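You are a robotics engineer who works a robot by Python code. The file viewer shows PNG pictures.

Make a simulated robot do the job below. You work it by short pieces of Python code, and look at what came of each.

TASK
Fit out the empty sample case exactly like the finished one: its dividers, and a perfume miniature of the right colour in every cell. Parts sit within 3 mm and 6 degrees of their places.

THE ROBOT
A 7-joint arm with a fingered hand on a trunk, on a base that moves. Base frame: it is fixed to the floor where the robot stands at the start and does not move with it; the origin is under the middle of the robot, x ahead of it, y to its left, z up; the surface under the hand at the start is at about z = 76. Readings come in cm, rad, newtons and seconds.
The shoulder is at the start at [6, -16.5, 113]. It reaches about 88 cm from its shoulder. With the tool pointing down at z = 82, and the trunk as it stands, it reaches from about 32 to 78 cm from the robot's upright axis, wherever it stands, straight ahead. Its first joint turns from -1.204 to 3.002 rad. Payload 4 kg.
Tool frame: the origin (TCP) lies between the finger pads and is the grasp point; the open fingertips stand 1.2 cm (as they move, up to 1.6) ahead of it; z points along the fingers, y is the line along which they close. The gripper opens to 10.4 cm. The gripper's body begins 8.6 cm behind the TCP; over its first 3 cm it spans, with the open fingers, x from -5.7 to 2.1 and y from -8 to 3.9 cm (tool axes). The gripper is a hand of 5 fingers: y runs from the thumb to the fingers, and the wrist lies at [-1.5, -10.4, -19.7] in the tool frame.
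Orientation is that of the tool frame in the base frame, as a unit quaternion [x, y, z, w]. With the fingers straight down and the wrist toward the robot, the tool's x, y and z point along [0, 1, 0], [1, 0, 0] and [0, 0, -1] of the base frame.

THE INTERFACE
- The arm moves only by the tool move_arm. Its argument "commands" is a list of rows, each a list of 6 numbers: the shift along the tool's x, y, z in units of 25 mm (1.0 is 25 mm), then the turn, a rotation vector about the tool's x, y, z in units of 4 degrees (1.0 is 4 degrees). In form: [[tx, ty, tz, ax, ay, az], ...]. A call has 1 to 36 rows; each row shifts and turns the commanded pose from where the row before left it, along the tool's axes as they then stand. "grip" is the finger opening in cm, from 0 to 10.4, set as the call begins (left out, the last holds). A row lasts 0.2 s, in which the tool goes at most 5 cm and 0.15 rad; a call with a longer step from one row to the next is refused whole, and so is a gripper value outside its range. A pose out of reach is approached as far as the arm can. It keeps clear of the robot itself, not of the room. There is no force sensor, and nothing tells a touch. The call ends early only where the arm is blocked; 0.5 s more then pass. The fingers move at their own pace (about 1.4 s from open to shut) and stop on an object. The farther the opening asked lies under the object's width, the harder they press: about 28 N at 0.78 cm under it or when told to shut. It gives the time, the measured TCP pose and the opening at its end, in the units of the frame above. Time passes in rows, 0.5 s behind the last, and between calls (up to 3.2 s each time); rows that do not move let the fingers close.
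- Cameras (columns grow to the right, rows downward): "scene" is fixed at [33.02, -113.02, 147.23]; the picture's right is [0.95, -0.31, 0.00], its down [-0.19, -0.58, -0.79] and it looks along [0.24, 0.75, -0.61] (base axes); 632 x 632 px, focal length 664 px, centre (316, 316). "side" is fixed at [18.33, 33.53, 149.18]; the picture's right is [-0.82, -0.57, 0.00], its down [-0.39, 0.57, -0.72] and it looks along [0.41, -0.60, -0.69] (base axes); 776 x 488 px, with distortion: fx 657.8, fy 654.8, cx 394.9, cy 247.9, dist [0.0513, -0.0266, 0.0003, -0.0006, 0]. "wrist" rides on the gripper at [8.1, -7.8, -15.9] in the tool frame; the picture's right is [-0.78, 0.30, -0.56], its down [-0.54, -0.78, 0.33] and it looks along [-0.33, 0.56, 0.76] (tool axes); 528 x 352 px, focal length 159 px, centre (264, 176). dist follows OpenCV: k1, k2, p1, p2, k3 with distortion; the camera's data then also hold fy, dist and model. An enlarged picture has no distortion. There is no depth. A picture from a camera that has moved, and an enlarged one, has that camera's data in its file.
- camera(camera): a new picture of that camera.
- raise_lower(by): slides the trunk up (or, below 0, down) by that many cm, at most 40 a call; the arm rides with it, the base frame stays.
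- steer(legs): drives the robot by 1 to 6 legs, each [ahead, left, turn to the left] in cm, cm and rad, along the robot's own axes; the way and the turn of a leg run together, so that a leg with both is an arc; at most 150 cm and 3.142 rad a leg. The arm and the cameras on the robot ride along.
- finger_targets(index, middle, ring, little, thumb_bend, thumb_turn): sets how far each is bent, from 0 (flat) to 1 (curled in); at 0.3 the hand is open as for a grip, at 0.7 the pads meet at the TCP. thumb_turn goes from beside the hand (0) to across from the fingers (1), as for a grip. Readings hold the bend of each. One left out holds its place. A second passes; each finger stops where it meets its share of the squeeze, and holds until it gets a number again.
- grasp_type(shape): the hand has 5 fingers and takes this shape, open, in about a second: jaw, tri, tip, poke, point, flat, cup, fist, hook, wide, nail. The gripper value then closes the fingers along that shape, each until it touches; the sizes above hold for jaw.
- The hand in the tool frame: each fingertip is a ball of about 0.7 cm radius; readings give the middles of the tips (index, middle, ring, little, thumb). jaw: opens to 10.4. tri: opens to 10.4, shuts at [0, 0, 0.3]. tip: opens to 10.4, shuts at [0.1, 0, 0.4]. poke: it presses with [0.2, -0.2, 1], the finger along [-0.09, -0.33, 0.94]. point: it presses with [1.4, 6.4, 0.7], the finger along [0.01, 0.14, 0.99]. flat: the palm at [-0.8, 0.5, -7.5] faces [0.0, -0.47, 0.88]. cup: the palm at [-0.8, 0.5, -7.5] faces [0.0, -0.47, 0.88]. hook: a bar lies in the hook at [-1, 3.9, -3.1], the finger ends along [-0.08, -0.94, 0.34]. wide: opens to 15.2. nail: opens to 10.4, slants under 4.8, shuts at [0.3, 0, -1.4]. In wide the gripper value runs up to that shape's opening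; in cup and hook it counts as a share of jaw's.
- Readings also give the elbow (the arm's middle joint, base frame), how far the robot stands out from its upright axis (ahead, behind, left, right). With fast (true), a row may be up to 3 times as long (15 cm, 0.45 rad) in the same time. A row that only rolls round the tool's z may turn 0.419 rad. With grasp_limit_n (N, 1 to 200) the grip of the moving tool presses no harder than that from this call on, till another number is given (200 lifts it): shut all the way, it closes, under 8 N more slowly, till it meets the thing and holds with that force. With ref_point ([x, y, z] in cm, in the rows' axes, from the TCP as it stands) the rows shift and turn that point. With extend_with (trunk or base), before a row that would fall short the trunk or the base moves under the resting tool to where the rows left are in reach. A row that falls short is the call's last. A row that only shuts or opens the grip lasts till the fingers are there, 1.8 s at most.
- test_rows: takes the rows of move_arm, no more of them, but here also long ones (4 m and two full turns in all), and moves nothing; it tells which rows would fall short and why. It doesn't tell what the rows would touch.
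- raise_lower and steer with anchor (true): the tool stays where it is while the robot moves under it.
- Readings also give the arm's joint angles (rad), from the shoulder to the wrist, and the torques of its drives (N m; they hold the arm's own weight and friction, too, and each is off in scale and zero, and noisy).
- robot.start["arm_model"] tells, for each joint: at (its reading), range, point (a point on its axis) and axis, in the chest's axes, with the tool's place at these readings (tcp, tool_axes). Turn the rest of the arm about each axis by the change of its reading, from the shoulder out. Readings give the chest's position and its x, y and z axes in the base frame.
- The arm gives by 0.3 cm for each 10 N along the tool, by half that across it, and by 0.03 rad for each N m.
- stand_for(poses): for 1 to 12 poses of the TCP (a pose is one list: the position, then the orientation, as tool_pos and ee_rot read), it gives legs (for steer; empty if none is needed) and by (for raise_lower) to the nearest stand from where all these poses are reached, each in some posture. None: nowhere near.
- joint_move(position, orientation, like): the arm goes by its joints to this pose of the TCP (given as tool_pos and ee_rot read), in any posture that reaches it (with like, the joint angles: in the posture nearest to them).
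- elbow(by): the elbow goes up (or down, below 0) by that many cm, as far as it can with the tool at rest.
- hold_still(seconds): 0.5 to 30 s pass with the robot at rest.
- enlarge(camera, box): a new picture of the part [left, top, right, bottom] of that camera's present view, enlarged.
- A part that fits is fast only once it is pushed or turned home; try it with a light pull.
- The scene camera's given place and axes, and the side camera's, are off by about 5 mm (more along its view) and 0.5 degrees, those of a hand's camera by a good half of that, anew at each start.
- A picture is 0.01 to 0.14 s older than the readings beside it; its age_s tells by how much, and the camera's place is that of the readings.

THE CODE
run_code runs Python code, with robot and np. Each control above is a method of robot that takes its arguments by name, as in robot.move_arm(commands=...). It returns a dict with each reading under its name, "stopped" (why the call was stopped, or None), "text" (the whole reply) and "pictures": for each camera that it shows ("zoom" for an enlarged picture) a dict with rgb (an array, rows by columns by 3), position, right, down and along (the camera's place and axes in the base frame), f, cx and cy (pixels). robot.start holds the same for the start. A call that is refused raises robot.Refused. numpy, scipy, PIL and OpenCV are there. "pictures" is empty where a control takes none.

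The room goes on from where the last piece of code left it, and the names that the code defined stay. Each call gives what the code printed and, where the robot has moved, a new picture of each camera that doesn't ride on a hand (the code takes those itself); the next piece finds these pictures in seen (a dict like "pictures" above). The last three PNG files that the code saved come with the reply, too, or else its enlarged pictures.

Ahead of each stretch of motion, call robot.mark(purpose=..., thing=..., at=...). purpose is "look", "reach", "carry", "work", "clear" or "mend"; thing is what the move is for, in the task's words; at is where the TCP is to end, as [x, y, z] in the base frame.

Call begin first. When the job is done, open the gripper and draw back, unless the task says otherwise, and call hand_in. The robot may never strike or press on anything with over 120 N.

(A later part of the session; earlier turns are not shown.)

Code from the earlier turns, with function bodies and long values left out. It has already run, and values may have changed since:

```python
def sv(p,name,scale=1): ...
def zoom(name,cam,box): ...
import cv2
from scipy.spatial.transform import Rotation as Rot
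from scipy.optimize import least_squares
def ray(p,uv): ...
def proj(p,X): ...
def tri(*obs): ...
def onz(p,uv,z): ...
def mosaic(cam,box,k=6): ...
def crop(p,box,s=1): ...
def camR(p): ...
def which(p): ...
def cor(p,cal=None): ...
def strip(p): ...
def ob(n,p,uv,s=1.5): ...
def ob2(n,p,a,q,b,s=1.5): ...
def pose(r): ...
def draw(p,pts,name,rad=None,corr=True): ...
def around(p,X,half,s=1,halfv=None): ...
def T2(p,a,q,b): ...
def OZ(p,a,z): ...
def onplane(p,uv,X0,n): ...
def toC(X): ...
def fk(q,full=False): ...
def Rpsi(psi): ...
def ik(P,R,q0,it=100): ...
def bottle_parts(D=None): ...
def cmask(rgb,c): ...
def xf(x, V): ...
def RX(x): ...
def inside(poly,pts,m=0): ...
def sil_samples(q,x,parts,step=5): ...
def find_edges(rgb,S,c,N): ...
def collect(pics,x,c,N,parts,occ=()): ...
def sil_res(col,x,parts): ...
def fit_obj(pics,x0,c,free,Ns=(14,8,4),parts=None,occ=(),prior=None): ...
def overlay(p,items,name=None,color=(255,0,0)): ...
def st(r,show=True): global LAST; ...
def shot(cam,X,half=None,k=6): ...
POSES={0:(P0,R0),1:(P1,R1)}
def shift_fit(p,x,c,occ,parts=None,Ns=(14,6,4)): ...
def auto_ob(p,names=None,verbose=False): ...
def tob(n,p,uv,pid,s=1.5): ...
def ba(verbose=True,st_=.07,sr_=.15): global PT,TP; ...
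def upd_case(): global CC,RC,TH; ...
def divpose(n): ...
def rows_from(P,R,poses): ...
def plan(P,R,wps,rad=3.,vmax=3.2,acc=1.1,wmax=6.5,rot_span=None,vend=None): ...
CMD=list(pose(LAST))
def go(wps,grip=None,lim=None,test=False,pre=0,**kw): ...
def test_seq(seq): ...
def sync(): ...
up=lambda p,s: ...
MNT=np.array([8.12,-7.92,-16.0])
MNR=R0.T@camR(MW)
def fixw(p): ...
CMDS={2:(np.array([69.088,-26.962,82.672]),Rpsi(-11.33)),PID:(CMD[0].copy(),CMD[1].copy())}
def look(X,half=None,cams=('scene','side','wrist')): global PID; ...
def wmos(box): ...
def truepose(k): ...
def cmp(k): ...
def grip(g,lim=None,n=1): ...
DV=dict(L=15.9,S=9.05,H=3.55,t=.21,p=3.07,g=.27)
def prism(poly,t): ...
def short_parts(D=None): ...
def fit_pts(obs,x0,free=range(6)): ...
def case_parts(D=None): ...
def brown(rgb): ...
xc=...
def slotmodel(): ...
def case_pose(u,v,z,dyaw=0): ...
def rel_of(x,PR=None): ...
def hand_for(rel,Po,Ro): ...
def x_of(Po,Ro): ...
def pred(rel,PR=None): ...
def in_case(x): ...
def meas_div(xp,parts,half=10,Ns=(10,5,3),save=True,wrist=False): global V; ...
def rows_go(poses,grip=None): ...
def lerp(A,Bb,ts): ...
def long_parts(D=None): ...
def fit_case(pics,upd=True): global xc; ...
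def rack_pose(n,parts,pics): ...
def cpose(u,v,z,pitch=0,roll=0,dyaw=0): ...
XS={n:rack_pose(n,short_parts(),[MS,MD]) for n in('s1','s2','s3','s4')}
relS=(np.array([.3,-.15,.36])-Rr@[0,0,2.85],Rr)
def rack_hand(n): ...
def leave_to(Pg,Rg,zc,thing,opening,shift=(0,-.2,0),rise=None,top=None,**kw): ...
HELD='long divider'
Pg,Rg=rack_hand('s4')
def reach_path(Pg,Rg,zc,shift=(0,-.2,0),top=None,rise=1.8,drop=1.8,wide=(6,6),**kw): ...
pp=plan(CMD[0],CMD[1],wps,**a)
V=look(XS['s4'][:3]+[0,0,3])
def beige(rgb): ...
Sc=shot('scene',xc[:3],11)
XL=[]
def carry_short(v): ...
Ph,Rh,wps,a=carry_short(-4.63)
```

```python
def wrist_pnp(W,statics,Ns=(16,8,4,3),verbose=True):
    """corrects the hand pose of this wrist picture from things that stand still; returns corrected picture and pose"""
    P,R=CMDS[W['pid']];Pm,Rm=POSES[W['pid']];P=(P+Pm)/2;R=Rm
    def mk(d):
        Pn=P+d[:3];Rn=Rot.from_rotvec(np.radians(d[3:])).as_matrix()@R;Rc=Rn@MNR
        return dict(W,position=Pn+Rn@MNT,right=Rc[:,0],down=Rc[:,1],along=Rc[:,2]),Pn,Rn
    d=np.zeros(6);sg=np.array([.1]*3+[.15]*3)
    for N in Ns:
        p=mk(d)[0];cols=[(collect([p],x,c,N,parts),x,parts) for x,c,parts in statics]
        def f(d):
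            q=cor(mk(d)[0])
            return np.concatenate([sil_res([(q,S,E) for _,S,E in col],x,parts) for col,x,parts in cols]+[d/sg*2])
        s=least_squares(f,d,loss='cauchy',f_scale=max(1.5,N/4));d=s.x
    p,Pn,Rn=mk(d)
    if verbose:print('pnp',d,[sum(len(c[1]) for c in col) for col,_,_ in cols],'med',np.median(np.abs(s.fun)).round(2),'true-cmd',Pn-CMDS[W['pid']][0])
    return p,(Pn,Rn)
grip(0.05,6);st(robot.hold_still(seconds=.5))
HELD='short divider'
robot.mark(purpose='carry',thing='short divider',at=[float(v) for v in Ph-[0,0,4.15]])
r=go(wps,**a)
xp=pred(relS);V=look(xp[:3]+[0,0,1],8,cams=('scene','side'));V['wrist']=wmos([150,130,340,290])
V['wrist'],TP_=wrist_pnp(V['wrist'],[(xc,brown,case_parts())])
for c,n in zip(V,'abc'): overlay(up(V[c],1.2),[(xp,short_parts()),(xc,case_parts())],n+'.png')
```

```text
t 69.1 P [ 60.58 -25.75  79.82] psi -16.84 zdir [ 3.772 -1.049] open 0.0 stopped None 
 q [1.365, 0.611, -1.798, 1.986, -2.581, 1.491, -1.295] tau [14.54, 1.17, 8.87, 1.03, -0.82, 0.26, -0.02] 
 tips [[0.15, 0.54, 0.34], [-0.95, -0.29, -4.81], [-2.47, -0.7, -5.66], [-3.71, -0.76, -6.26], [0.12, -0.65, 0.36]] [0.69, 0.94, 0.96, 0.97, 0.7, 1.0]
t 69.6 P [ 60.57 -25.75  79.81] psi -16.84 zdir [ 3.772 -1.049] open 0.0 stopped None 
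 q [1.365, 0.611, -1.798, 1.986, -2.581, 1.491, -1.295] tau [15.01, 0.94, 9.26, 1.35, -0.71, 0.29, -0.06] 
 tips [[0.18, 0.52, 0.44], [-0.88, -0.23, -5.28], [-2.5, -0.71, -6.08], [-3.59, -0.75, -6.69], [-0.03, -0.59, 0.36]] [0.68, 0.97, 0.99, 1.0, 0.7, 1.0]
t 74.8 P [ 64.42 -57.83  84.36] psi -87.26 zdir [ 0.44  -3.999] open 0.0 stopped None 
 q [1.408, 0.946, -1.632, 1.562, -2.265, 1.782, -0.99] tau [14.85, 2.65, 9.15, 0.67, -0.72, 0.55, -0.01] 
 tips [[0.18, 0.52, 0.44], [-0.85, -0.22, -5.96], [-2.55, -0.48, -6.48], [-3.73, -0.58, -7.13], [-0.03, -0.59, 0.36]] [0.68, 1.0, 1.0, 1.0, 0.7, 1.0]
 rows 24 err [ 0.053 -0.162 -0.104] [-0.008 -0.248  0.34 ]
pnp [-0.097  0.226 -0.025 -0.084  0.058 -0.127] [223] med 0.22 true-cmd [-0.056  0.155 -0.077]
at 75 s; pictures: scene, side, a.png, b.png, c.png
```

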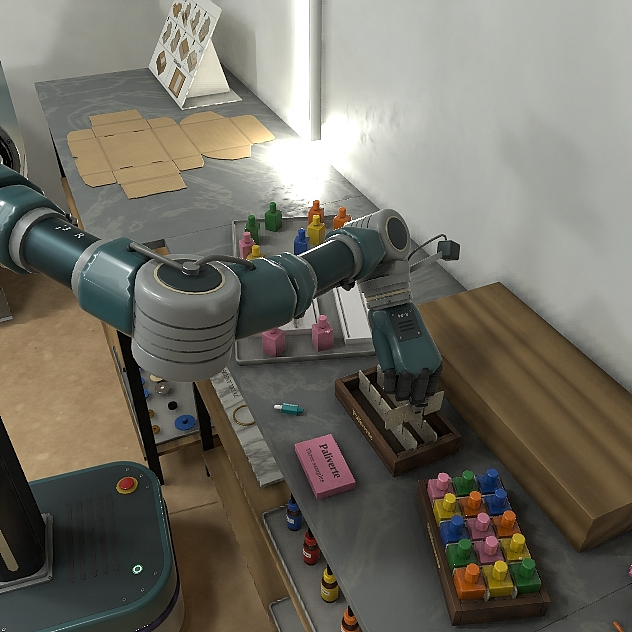

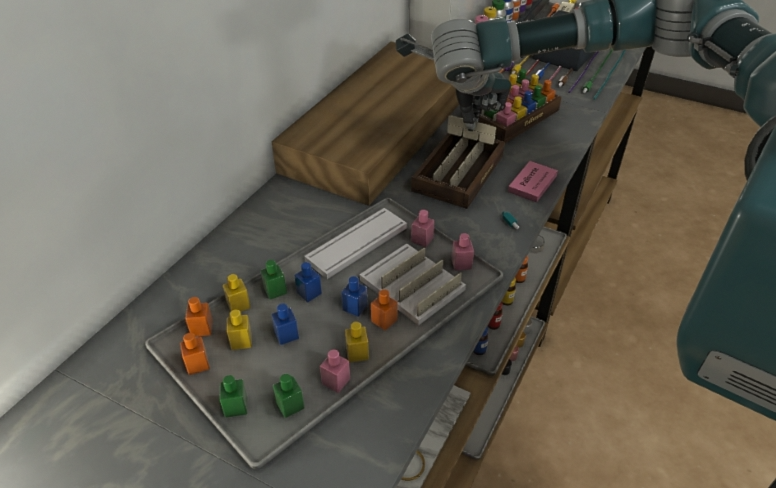

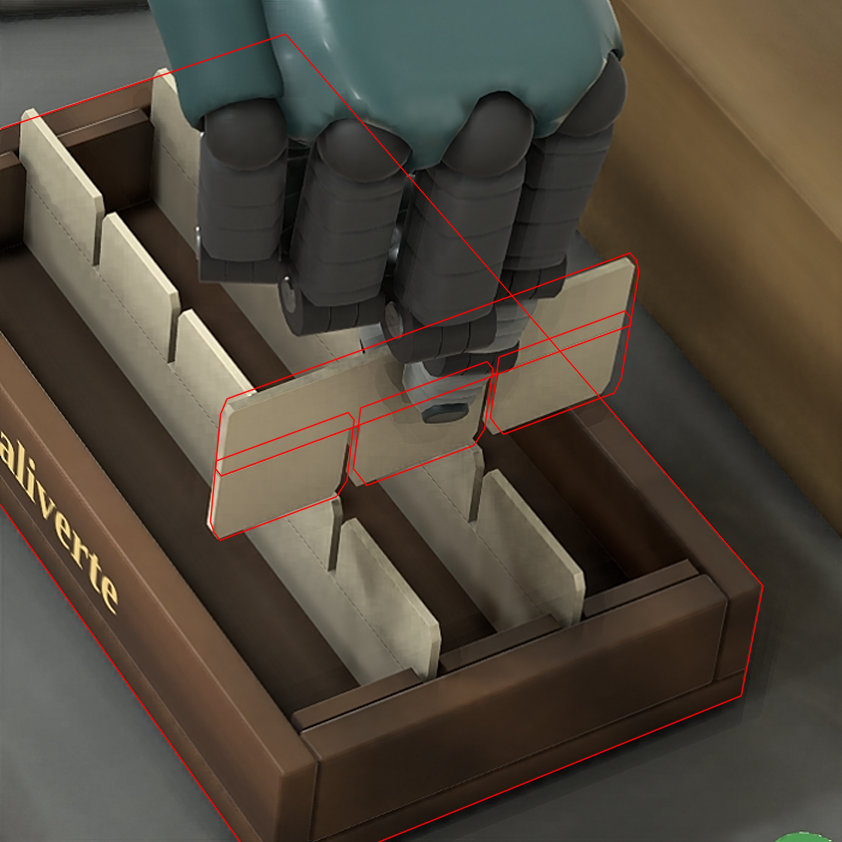

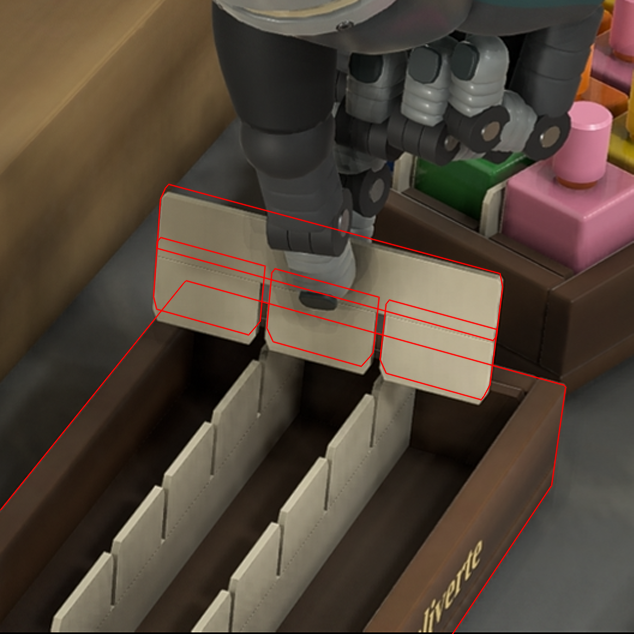

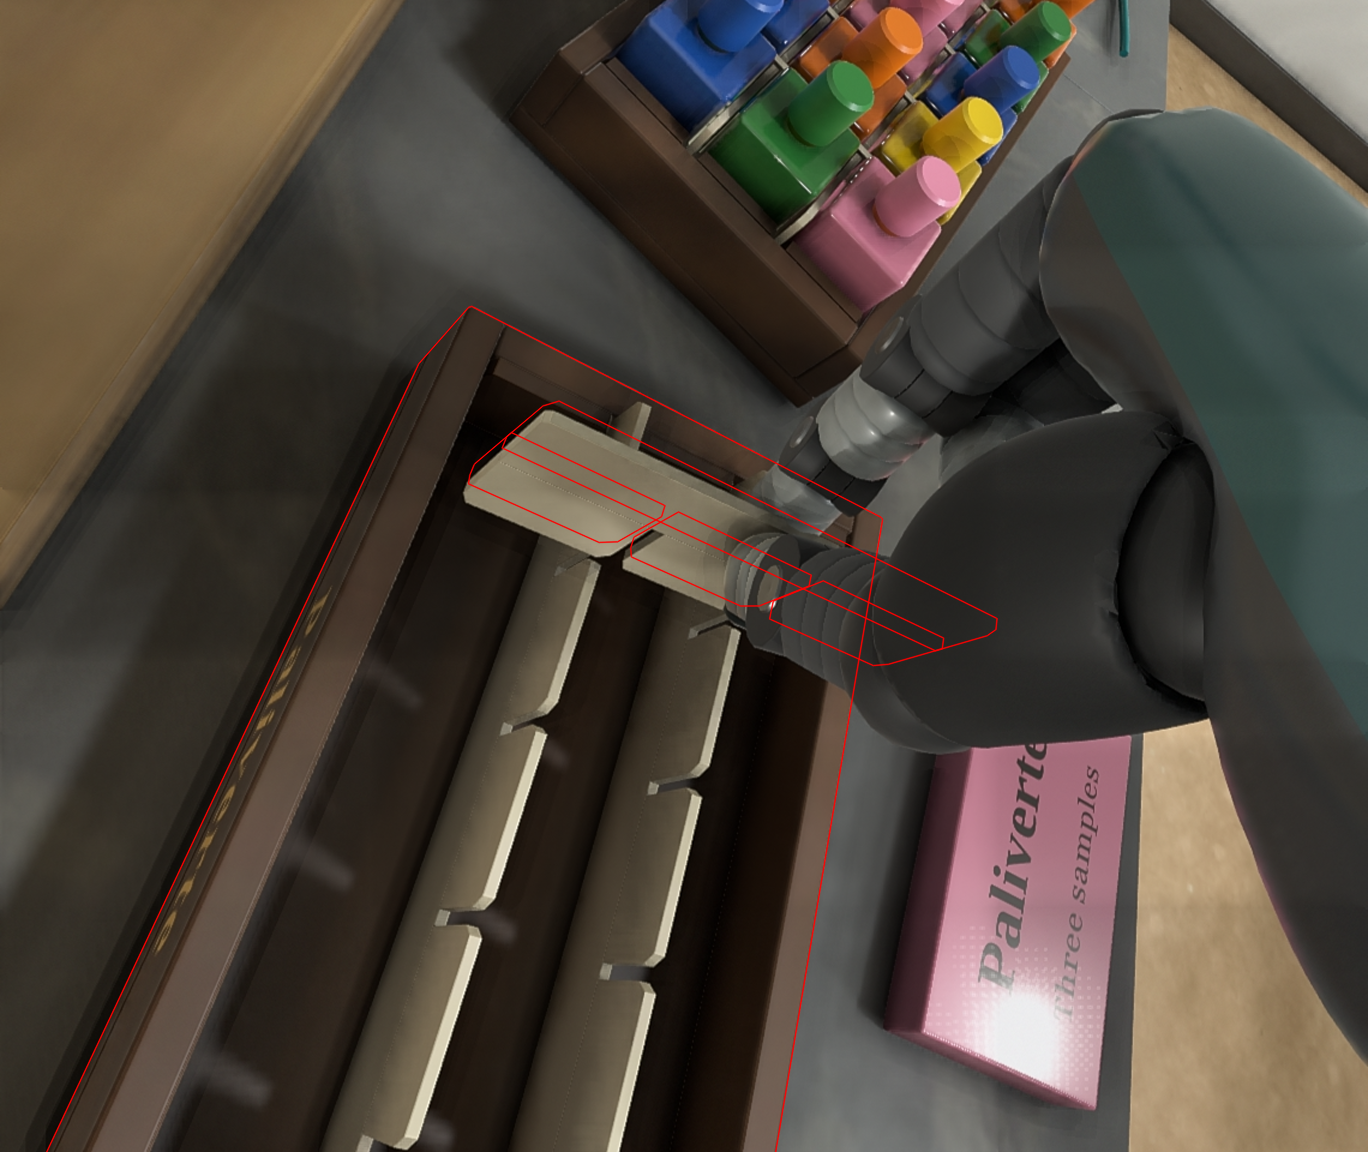

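```python
def short_parts(D=None):
    D=D or DV;h=D['S']/2;H=D['H'];m=H/2+.04;p=D['p'];g=D['g']/2;c=.35;e=.11;k=.2
    out=[prism([(-h+e,H),(h-e,H),(h,H-e),(h,m),(-h,m),(-h,H-e)],D['t'])]
    xs=[-h,-.5*p,.5*p,h]
    for i in range(3):
        a=xs[i]+(g if i else 0);b=xs[i+1]-(g if i<2 else 0);ka=k if i else e;kb=k if i<2 else e
        out.append(prism([(a,m+.2),(b,m+.2),(b,c),(b-kb,0),(a+ka,0),(a,c)],D['t']))
    return out
DV['S']=8.92
x,info,col=fit_obj([V['scene'],V['side']],xp,beige,list(range(6)),Ns=(12,6,3),parts=short_parts());print(in_case(x),info)
for N in(3,3):
    col=collect([V['scene'],V['side']],x,beige,N,short_parts())
    s=least_squares(lambda v:sil_res(col,v[:6],short_parts(dict(DV,S=v[6],H=v[7]))),[*x,DV['S'],DV['H']],loss='cauchy');x=s.x[:6];DV['S']=s.x[6];print(in_case(x),s.x[6:],np.median(np.abs(s.fun)))
x3c,info,col=fit_obj(list(V.values()),x,beige,list(range(6)),Ns=(5,3),parts=short_parts());print(in_case(x3c),info)
xs_=x
for c,n in zip(V,'abc'): overlay(around(V[c],x[:3]+[0,0,1],260 if c!='side' else 200,2.2),[(x,short_parts())],n+'.png')
```

```text
[ -0.039  -4.46    1.725   2.664   0.599 -89.265] {'n': [90, 149], 'inl': 215, 'med': 0.31}
[ -0.048  -4.458   1.716   2.636   0.581 -89.221] [8.98  3.589] 0.09584284345621998
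[ -0.048  -4.458   1.716   2.641   0.58  -89.222] [8.981 3.588] 0.08910708051818567
[ -0.044  -4.45    1.719   2.645   0.667 -89.188] {'n': [90, 150, 107], 'inl': 330, 'med': 0.34}
at 75 s; pictures: a.png, b.png, c.png
```

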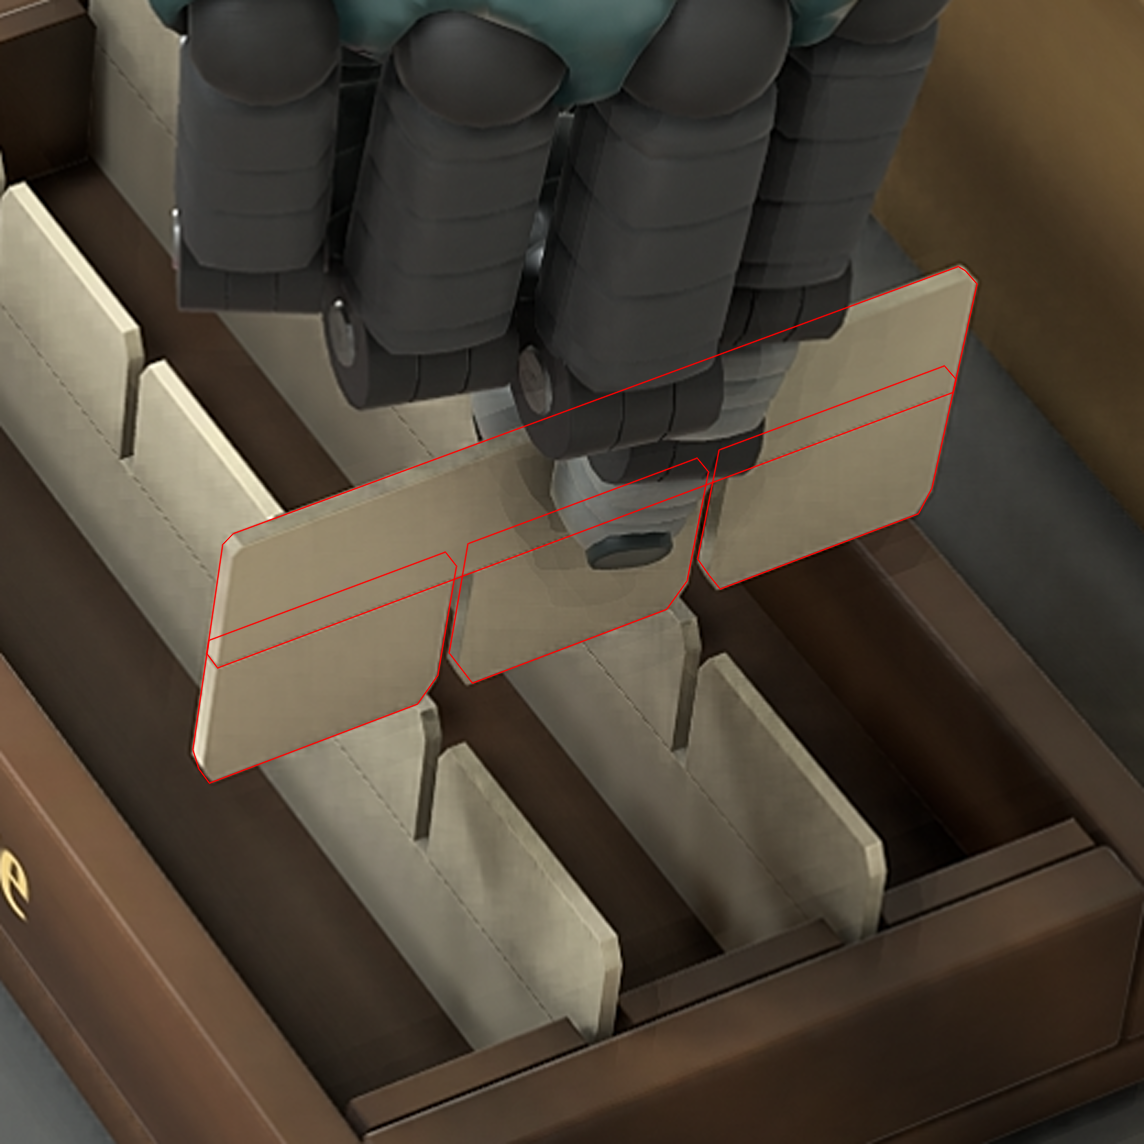

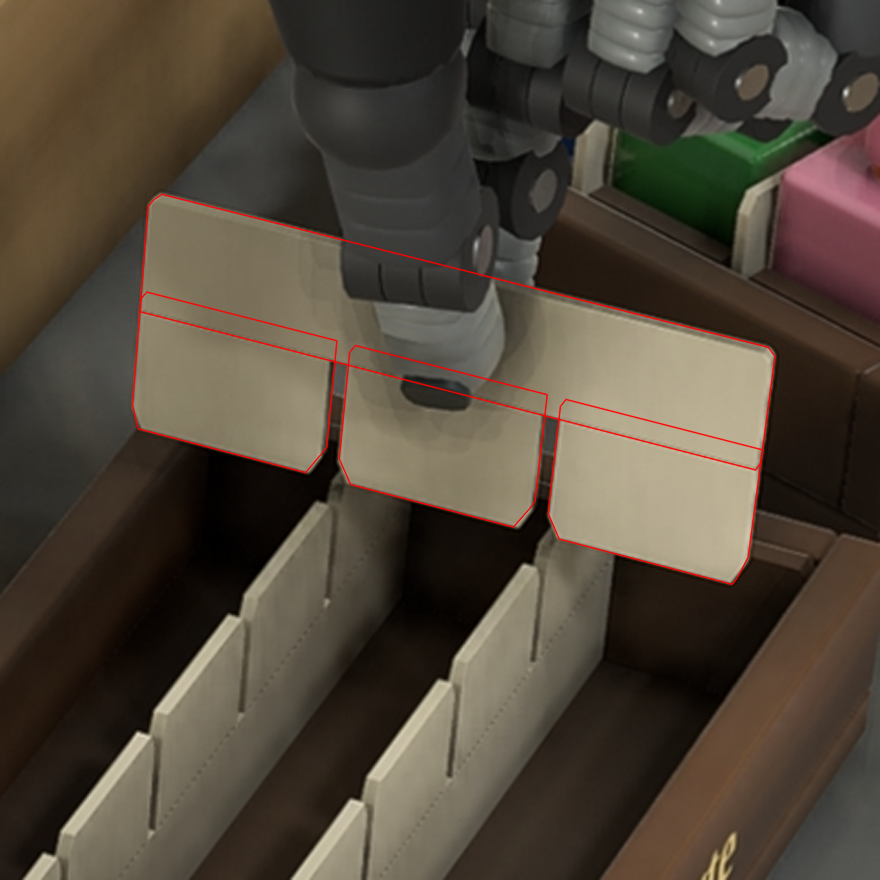

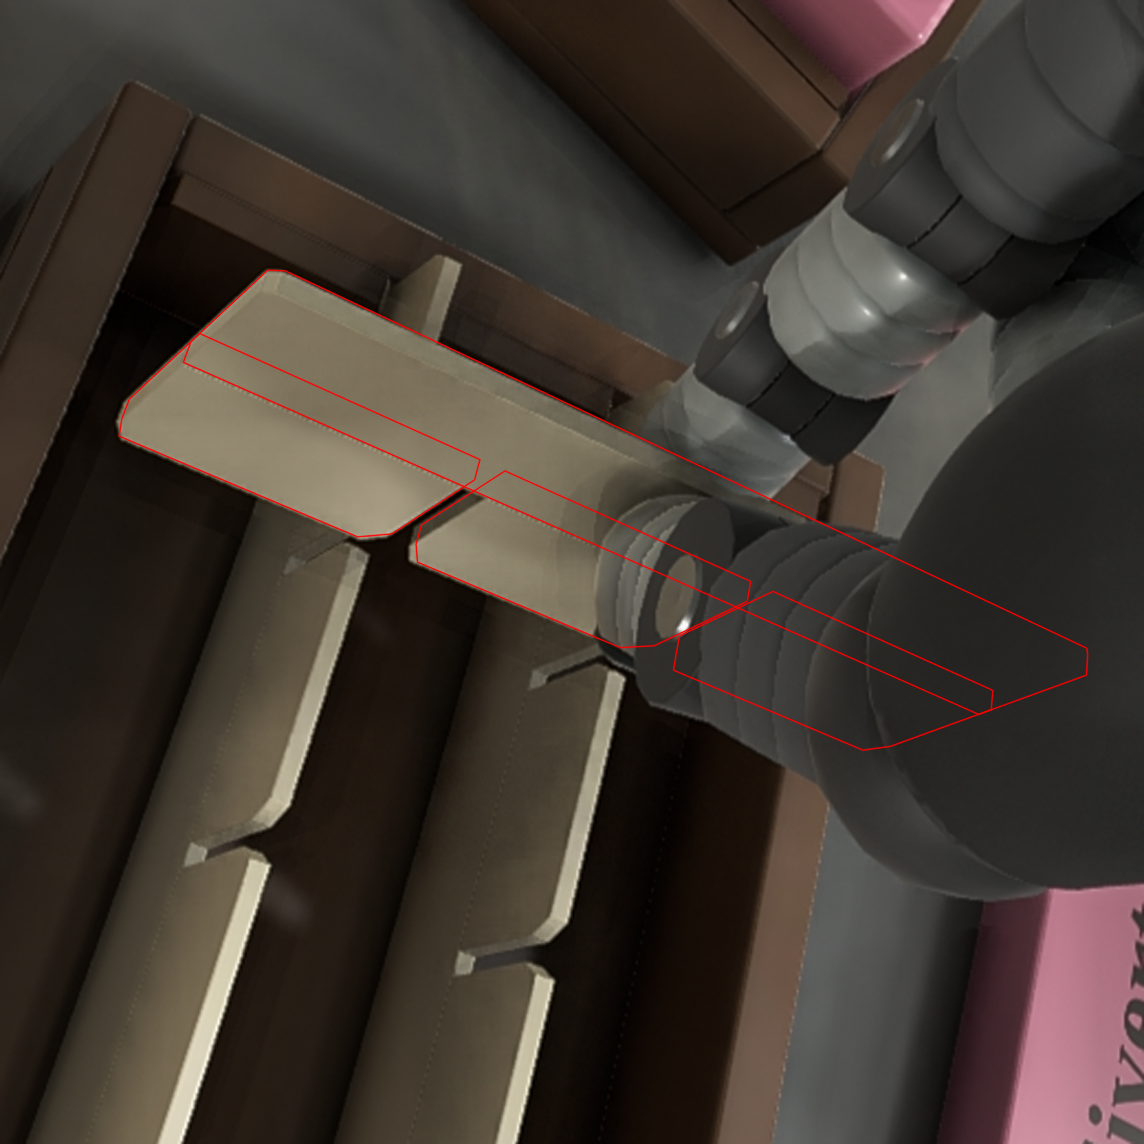

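```python
rel=rel_of(xs_)
def sh(v,z,u=-.02,yaw=-90.8): return hand_for(rel,*cpose(u,v,z,0,0,yaw))
v0=-4.64
rows_go(lerp(tuple(CMD),sh(v0,1.5),[.4,.8,1])+[sh(v0,z) for z in(1.42,1.2,.9,.5,.05,-.35,-.6)])
xq=meas_div(pred(rel),short_parts(),half=8,Ns=(12,6,3));fit_case([V['scene'],V['side']])
```

```text
t 77.6 P [ 64.4  -57.62  82.14] psi -89.24 zdir [ 0.848 -6.631] open 0.0 stopped None 
 q [1.396, 0.908, -1.691, 1.531, -2.285, 1.772, -0.913] tau [14.86, 1.85, 9.27, 0.37, -0.64, 0.54, -0.08] 
 tips [[0.18, 0.52, 0.44], [-0.85, -0.22, -5.96], [-2.55, -0.48, -6.48], [-3.73, -0.58, -7.13], [-0.03, -0.59, 0.36]] [0.68, 1.0, 1.0, 1.0, 0.7, 1.0]
 rows 10 err [ 0.039  0.068 -0.014] [-0.085  0.074 -0.015]
meas [ 64.59  -57.505  78.822  -0.434   0.508 -82.909] {'n': [99, 120], 'inl': 196, 'med': 0.18} in case [ -0.067  -4.595  -0.573  -0.36    0.563 -90.83 ]
case [ 64.027 -52.946  79.395   0.      0.      7.9  ] {'n': [182, 87], 'inl': 264, 'med': 0.14} moved [ 0.004 -0.001 -0.021]
at 78 s; pictures: scene, side, a.png, b.png
```

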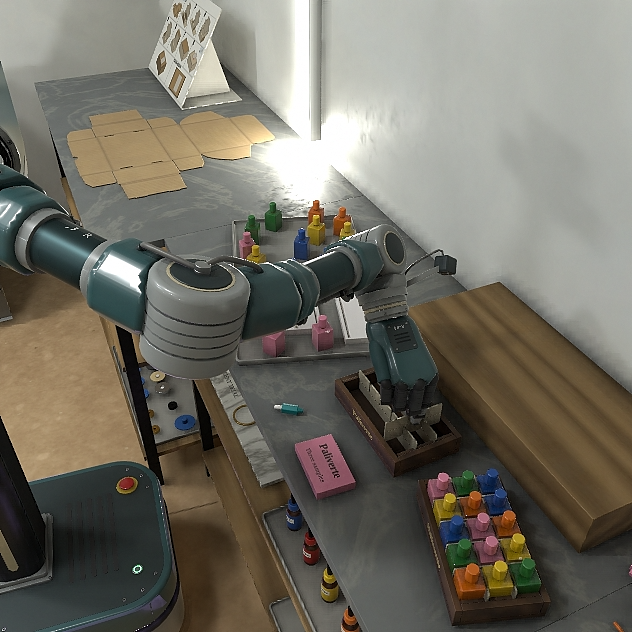

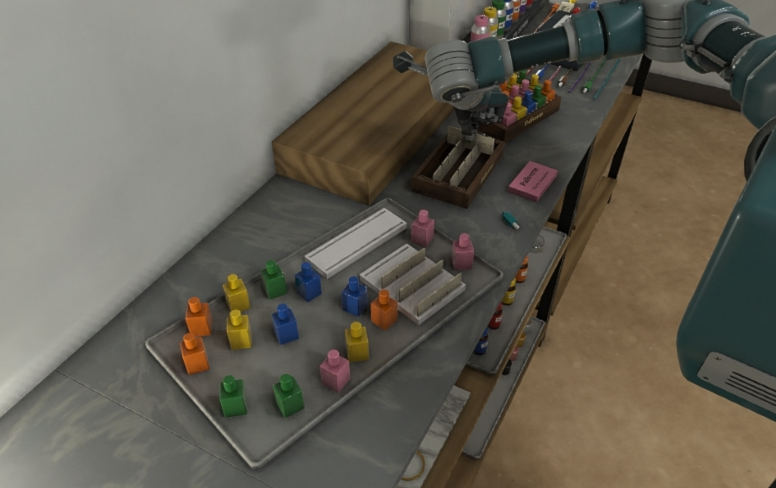

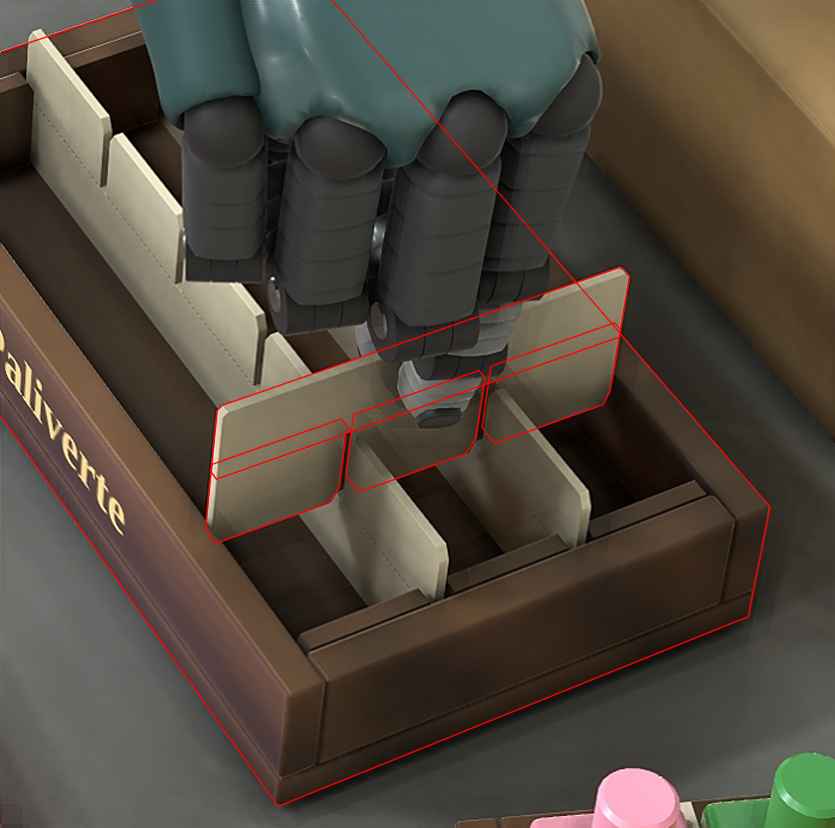

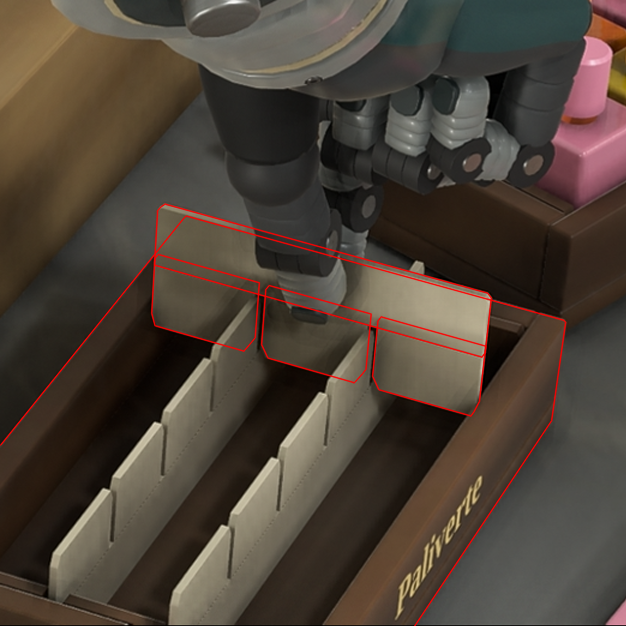

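```python
A=tuple(CMD);rows_go(lerp(A,(A[0]+[0,0,-1.72],A[1]),[.15,.45,.75,.93,1]))
def seat(v,pics):
    x,info,_=fit_obj(pics,x_of(*cpose(-.03,v,-2.3,0,0,-90.8)),beige,list(range(6)),Ns=(8,4,3),parts=short_parts(),prior=[.1,.1,.3,.5,.5,1]);e=in_case(x);print('seat',e,info);return x,e
V=look(xf(xc,np.array([0,v0,0])),8,cams=('scene','side'));x,e=seat(v0,list(V.values()))
for c,n in zip(V,'abc'): overlay(up(V[c],1.2),[(x,short_parts())],n+'.png')
```

```text
t 79.4 P [ 64.39 -57.55  80.39] psi -89.24 zdir [ 0.848 -6.631] open 0.0 stopped None 
 q [1.367, 0.895, -1.7, 1.511, -2.297, 1.745, -0.897] tau [14.83, 2.48, 8.8, 0.7, -0.55, 0.49, -0.02] 
 tips [[0.23, 0.62, 0.44], [-0.85, -0.22, -5.96], [-2.55, -0.48, -6.48], [-3.73, -0.58, -7.13], [-0.03, -0.59, 0.36]] [0.69, 1.0, 1.0, 1.0, 0.7, 1.0]
 rows 5 err [ 0.029  0.138 -0.044] [-0.085  0.074 -0.015]
seat [ -0.024  -4.59   -2.219  -0.512  -0.2   -89.99 ] {'n': [44, 57], 'inl': 91, 'med': 0.08}
at 80 s; pictures: scene, side, a.png, b.png
```

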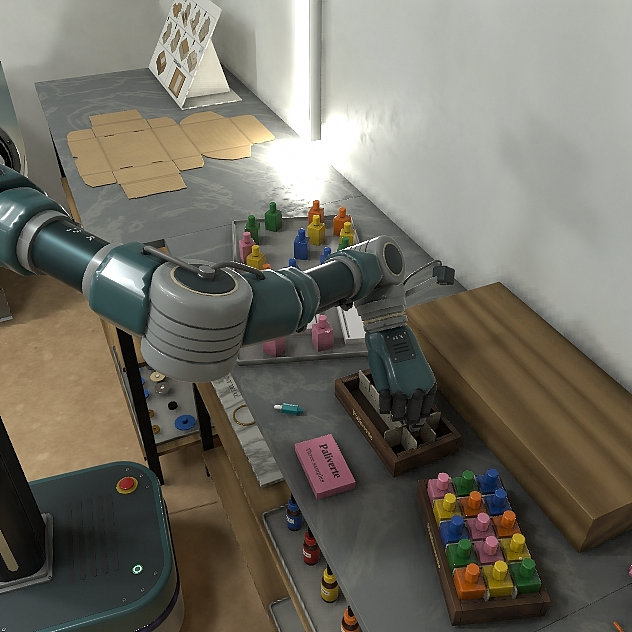

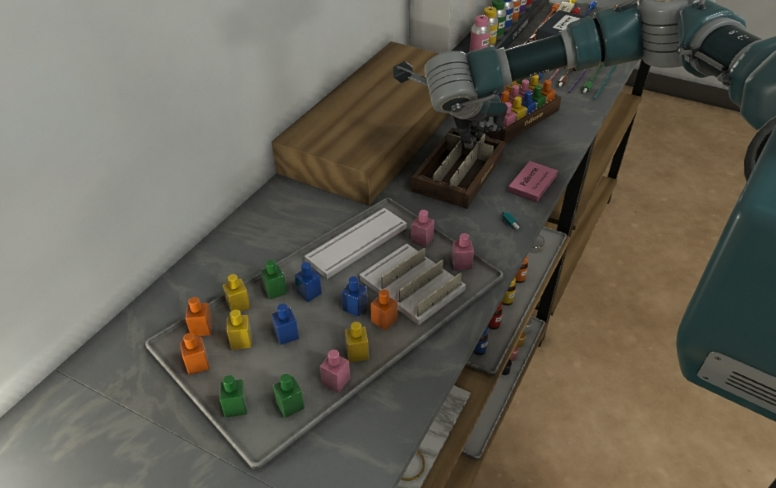

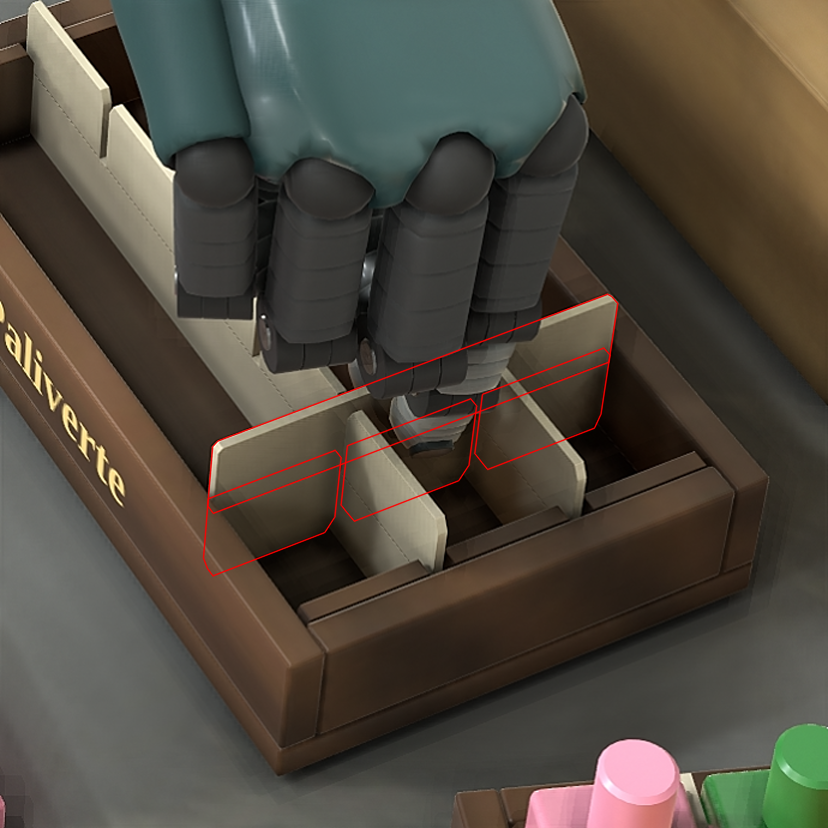

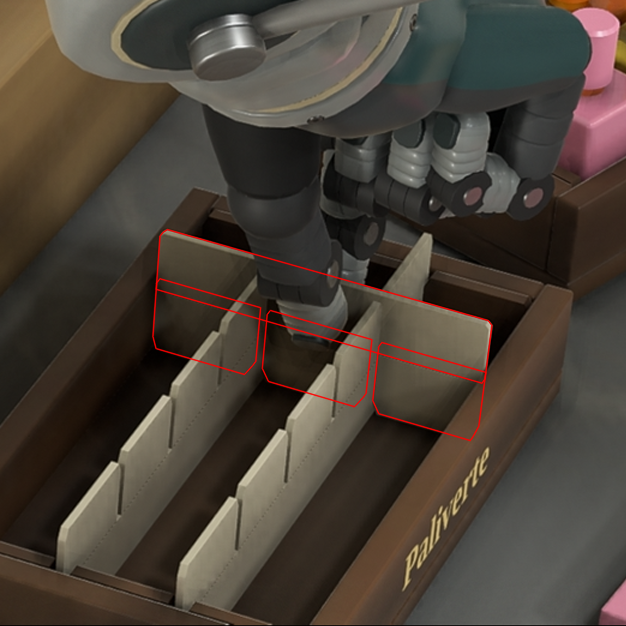

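```python
def release(opening):
    robot.mark(purpose='clear',thing=HELD,at=[float(v) for v in CMD[0]]);grip(opening)
def fetch_short(n):
    global V
    Pg,Rg=rack_hand(n)
    robot.mark(purpose='reach',thing='short divider',at=[float(v) for v in Pg])
    wps,a=reach_path(Pg,Rg,85.6,wide=(6,3),shift=(0,0,0),rot_span=(3.5,5));go(wps,**a)
    V=look(XS[n][:3]+[0,0,3])
    for c,k in zip(V,'abc'): sv(V[c],k+'.png')
release(0.9);fetch_short('s3')
Sc=shot('scene',xc[:3],11);fit_case([Sc]);x,e=seat(v0,[Sc]);overlay(Sc,[(x,short_parts())],'a.png');
```

```text
t 81.4 P [ 64.38 -57.53  80.4 ] psi -89.24 zdir [ 0.848 -6.631] open 0.69 stopped None 
 q [1.367, 0.895, -1.7, 1.511, -2.297, 1.744, -0.895] tau [15.43, 2.67, 8.78, 0.34, -0.66, 0.65, -0.03] 
 tips [[0.11, 1.12, 0.54], [-0.88, -0.33, -5.02], [-2.53, -0.6, -5.77], [-3.59, -0.8, -6.38], [0.01, -1.21, 0.35]] [0.65, 0.95, 0.96, 0.98, 0.67, 1.0]
t 86.2 P [ 56.9  -25.06  79.9 ] psi -16.83 zdir [ 3.52  -1.094] open 0.69 stopped None 
 q [1.36, 0.602, -1.822, 2.089, -2.594, 1.576, -1.215] tau [14.04, 0.62, 8.74, 1.29, -0.76, 0.35, -0.03] 
 tips [[0.11, 1.12, 0.54], [-0.9, -0.33, -4.72], [-2.5, -0.7, -5.55], [-3.54, -0.84, -6.21], [0.01, -1.21, 0.35]] [0.65, 0.93, 0.95, 0.96, 0.67, 1.0]
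 rows 22 err [-0.063 -0.054  0.127] [ 0.064  0.306 -0.11 ]
case [ 64.023 -52.944  79.395   0.      0.      7.906] {'n': [431], 'inl': 428, 'med': 0.21} moved [-0.004  0.002  0.007]
seat [  0.016  -4.284  -2.379   4.105  -0.285 -90.251] {'n': [62], 'inl': 61, 'med': 0.09}
at 87 s; pictures: scene, side, b.png, c.png, a.png
```

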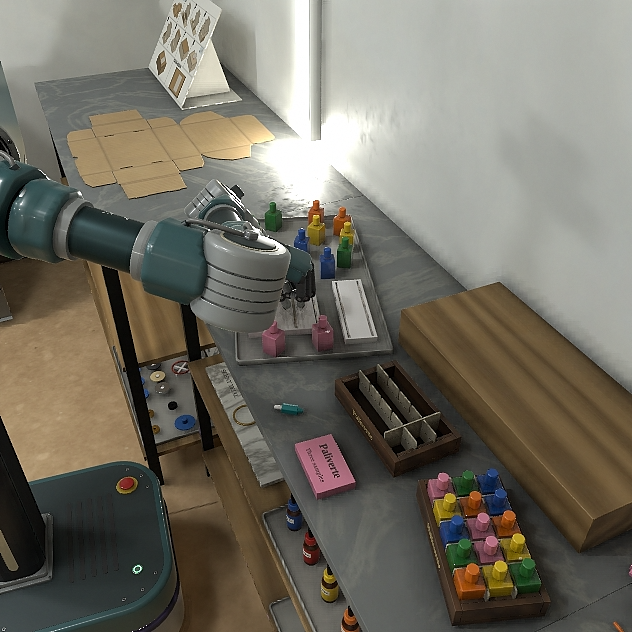

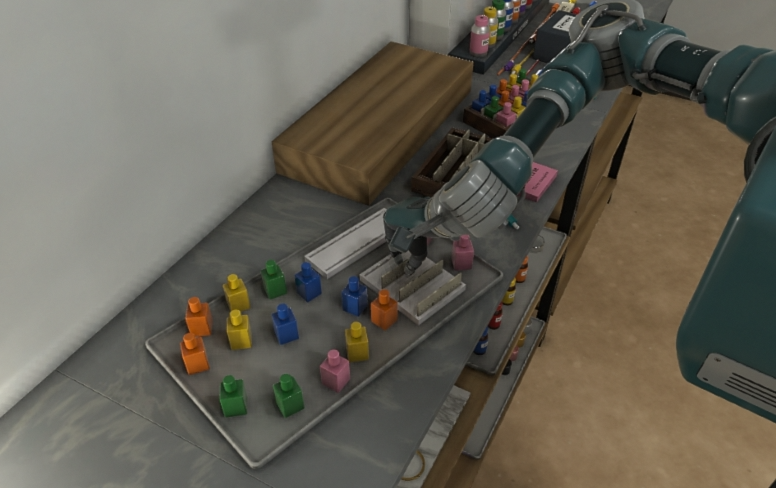

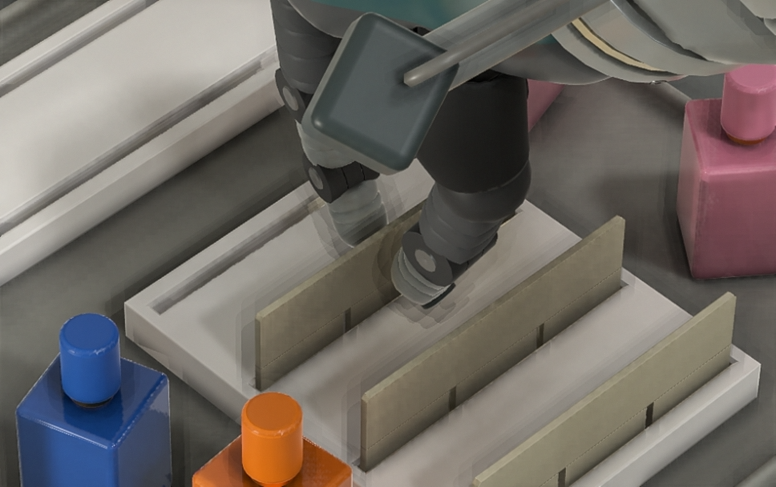

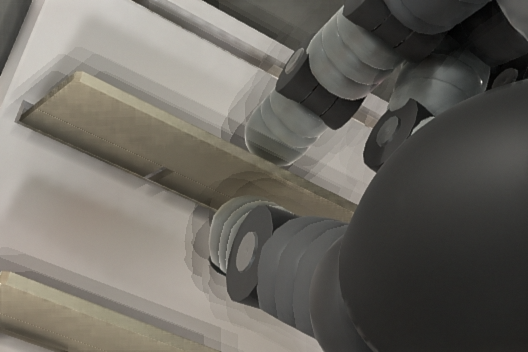

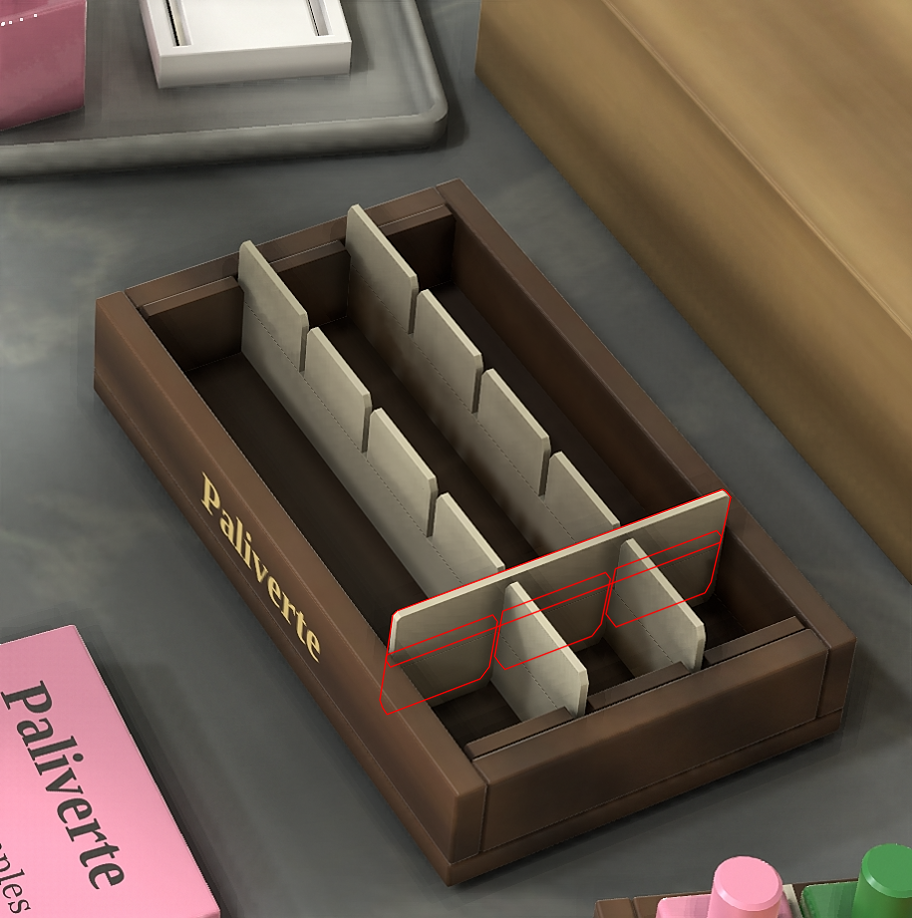

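```python
def do_short(v0):
    global V,rel,xs_
    grip(0.05,6,n=2)
    Ph,Rh,wps,a=carry_short(v0)
    robot.mark(purpose='carry',thing='short divider',at=[float(v) for v in Ph-[0,0,4.15]])
    go(wps,**a)
    xp=pred(relS);V=look(xp[:3]+[0,0,1],7,cams=('scene','side'))
    xs_,info,col=fit_obj([V['scene'],V['side']],xp,beige,list(range(6)),Ns=(16,8,4,3),parts=short_parts());e=in_case(xs_);print('hover',e,info)
    for c,n in zip(V,'abc'): overlay(up(V[c],1.3),[(xs_,short_parts())],n+'.png')
    rel=rel_of(xs_);return e,info
def insert_short(v0):
    global V
    f=lambda z:sh(v0,z,0,-90.3)
    rows_go(lerp(tuple(CMD),f(1.5),[.4,.8,1])+[f(z) for z in(1.42,1.2,.9,.5,0,-.5,-1.1,-1.7,-2.1,-2.28,-2.33)])
    V=look(xf(xc,np.array([0,v0,0])),8,cams=('scene','side'));x,e=seat(v0,list(V.values()));fit_case(list(V.values()))
    for c,n in zip(V,'abc'): overlay(up(V[c],1.2),[(x,short_parts())],n+'.png')
v0=-1.55
e,info=do_short(v0)
```

```text
t 87.8 P [ 56.86 -25.05  79.76] psi -16.92 zdir [ 3.522 -1.097] open 0.0 stopped None 
 q [1.36, 0.602, -1.824, 2.089, -2.595, 1.574, -1.215] tau [14.24, 0.8, 8.87, 1.52, -0.71, 0.4, -0.01] 
 tips [[0.19, 0.44, 0.38], [-0.93, -0.23, -5.1], [-2.57, -0.66, -5.88], [-3.6, -0.83, -6.5], [-0.03, -0.81, 0.31]] [0.7, 0.95, 0.98, 0.99, 0.71, 1.0]
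t 93.0 P [ 64.16 -54.64  84.55] psi -87.59 zdir [ 0.204 -4.234] open 0.0 stopped None 
 q [1.485, 0.895, -1.731, 1.599, -2.194, 1.806, -0.897] tau [15.02, 1.19, 9.0, 0.18, -0.66, 0.55, -0.05] 
 tips [[0.19, 0.39, 0.32], [-0.82, -0.22, -5.86], [-2.58, -0.39, -6.52], [-3.7, -0.62, -6.97], [0.07, -0.76, 0.36]] [0.7, 1.0, 1.0, 1.0, 0.69, 1.0]
 rows 24 err [ 0.218 -0.024  0.086] [-0.241 -0.036  0.003]
hover [  0.051  -1.304   1.911   1.643   0.025 -88.774] {'n': [83, 133], 'inl': 205, 'med': 0.21}
at 93 s; pictures: scene, side, a.png, b.png
```

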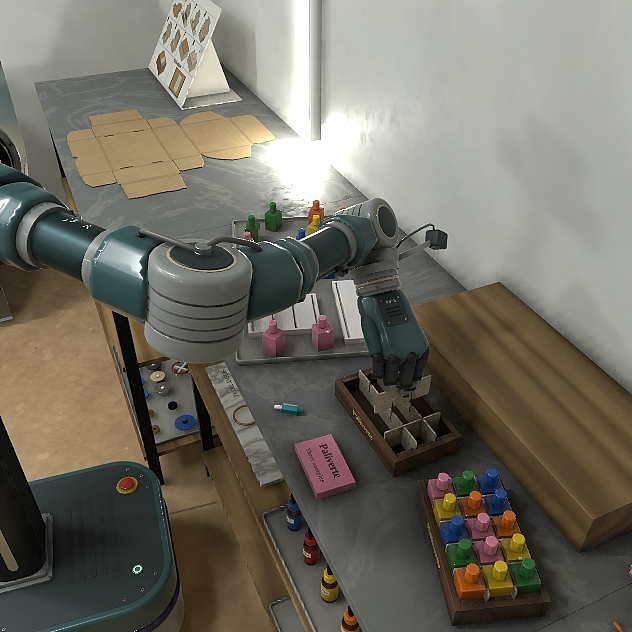

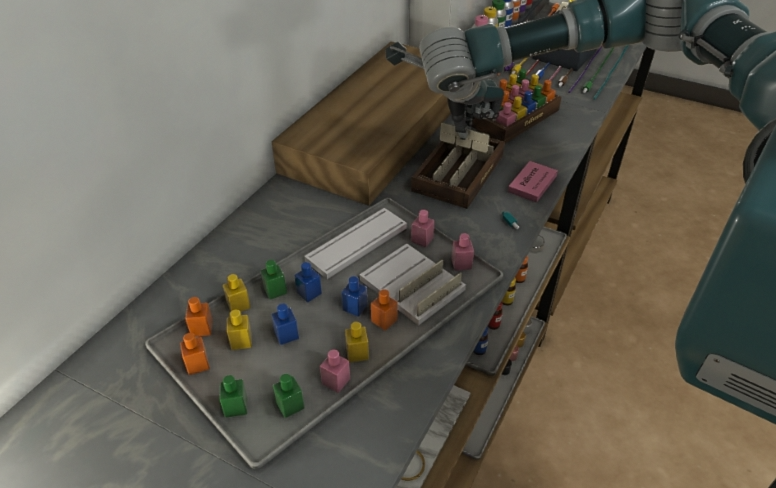

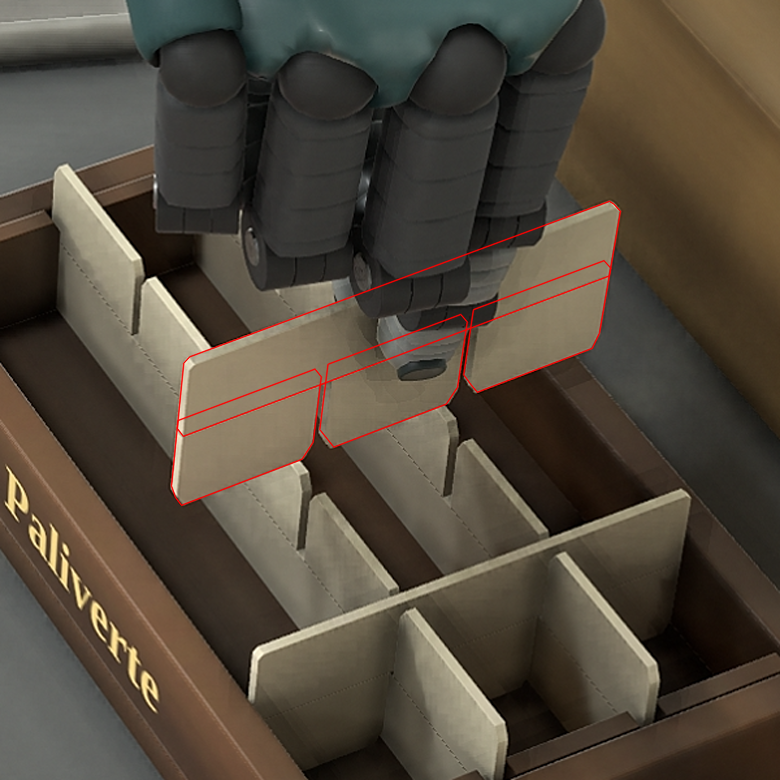

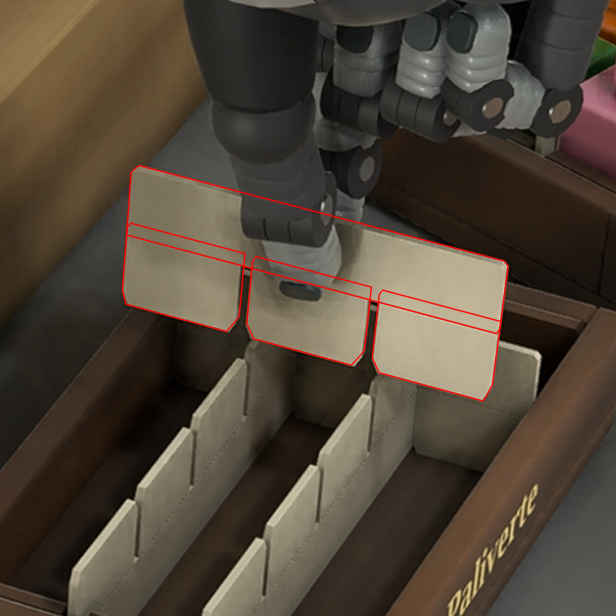

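```python
insert_short(v0)
```

```text
t 96.8 P [ 63.9  -54.79  80.1 ] psi -89.43 zdir [ 0.141 -5.379] open 0.0 stopped None 
 q [1.412, 0.86, -1.758, 1.545, -2.227, 1.761, -0.834] tau [15.52, 2.71, 8.31, 0.44, -0.47, 0.89, -0.08] 
 tips [[0.16, 0.45, 0.37], [-0.82, -0.22, -5.86], [-2.53, -0.37, -6.62], [-3.67, -0.52, -7.0], [0.03, -0.81, 0.32]] [0.7, 1.0, 1.0, 1.0, 0.69, 1.0]
 rows 14 err [-0.003 -0.021 -0.132] [ 0.244  0.098 -0.305]
seat [ -0.119  -1.532  -2.33   -0.317  -0.107 -89.989] {'n': [49, 42], 'inl': 79, 'med': 0.12}
case [ 63.977 -52.958  79.395   0.      0.      7.723] {'n': [140, 144], 'inl': 280, 'med': 0.14} moved [-0.047 -0.007 -0.184]
at 97 s; pictures: scene, side, a.png, b.png
```

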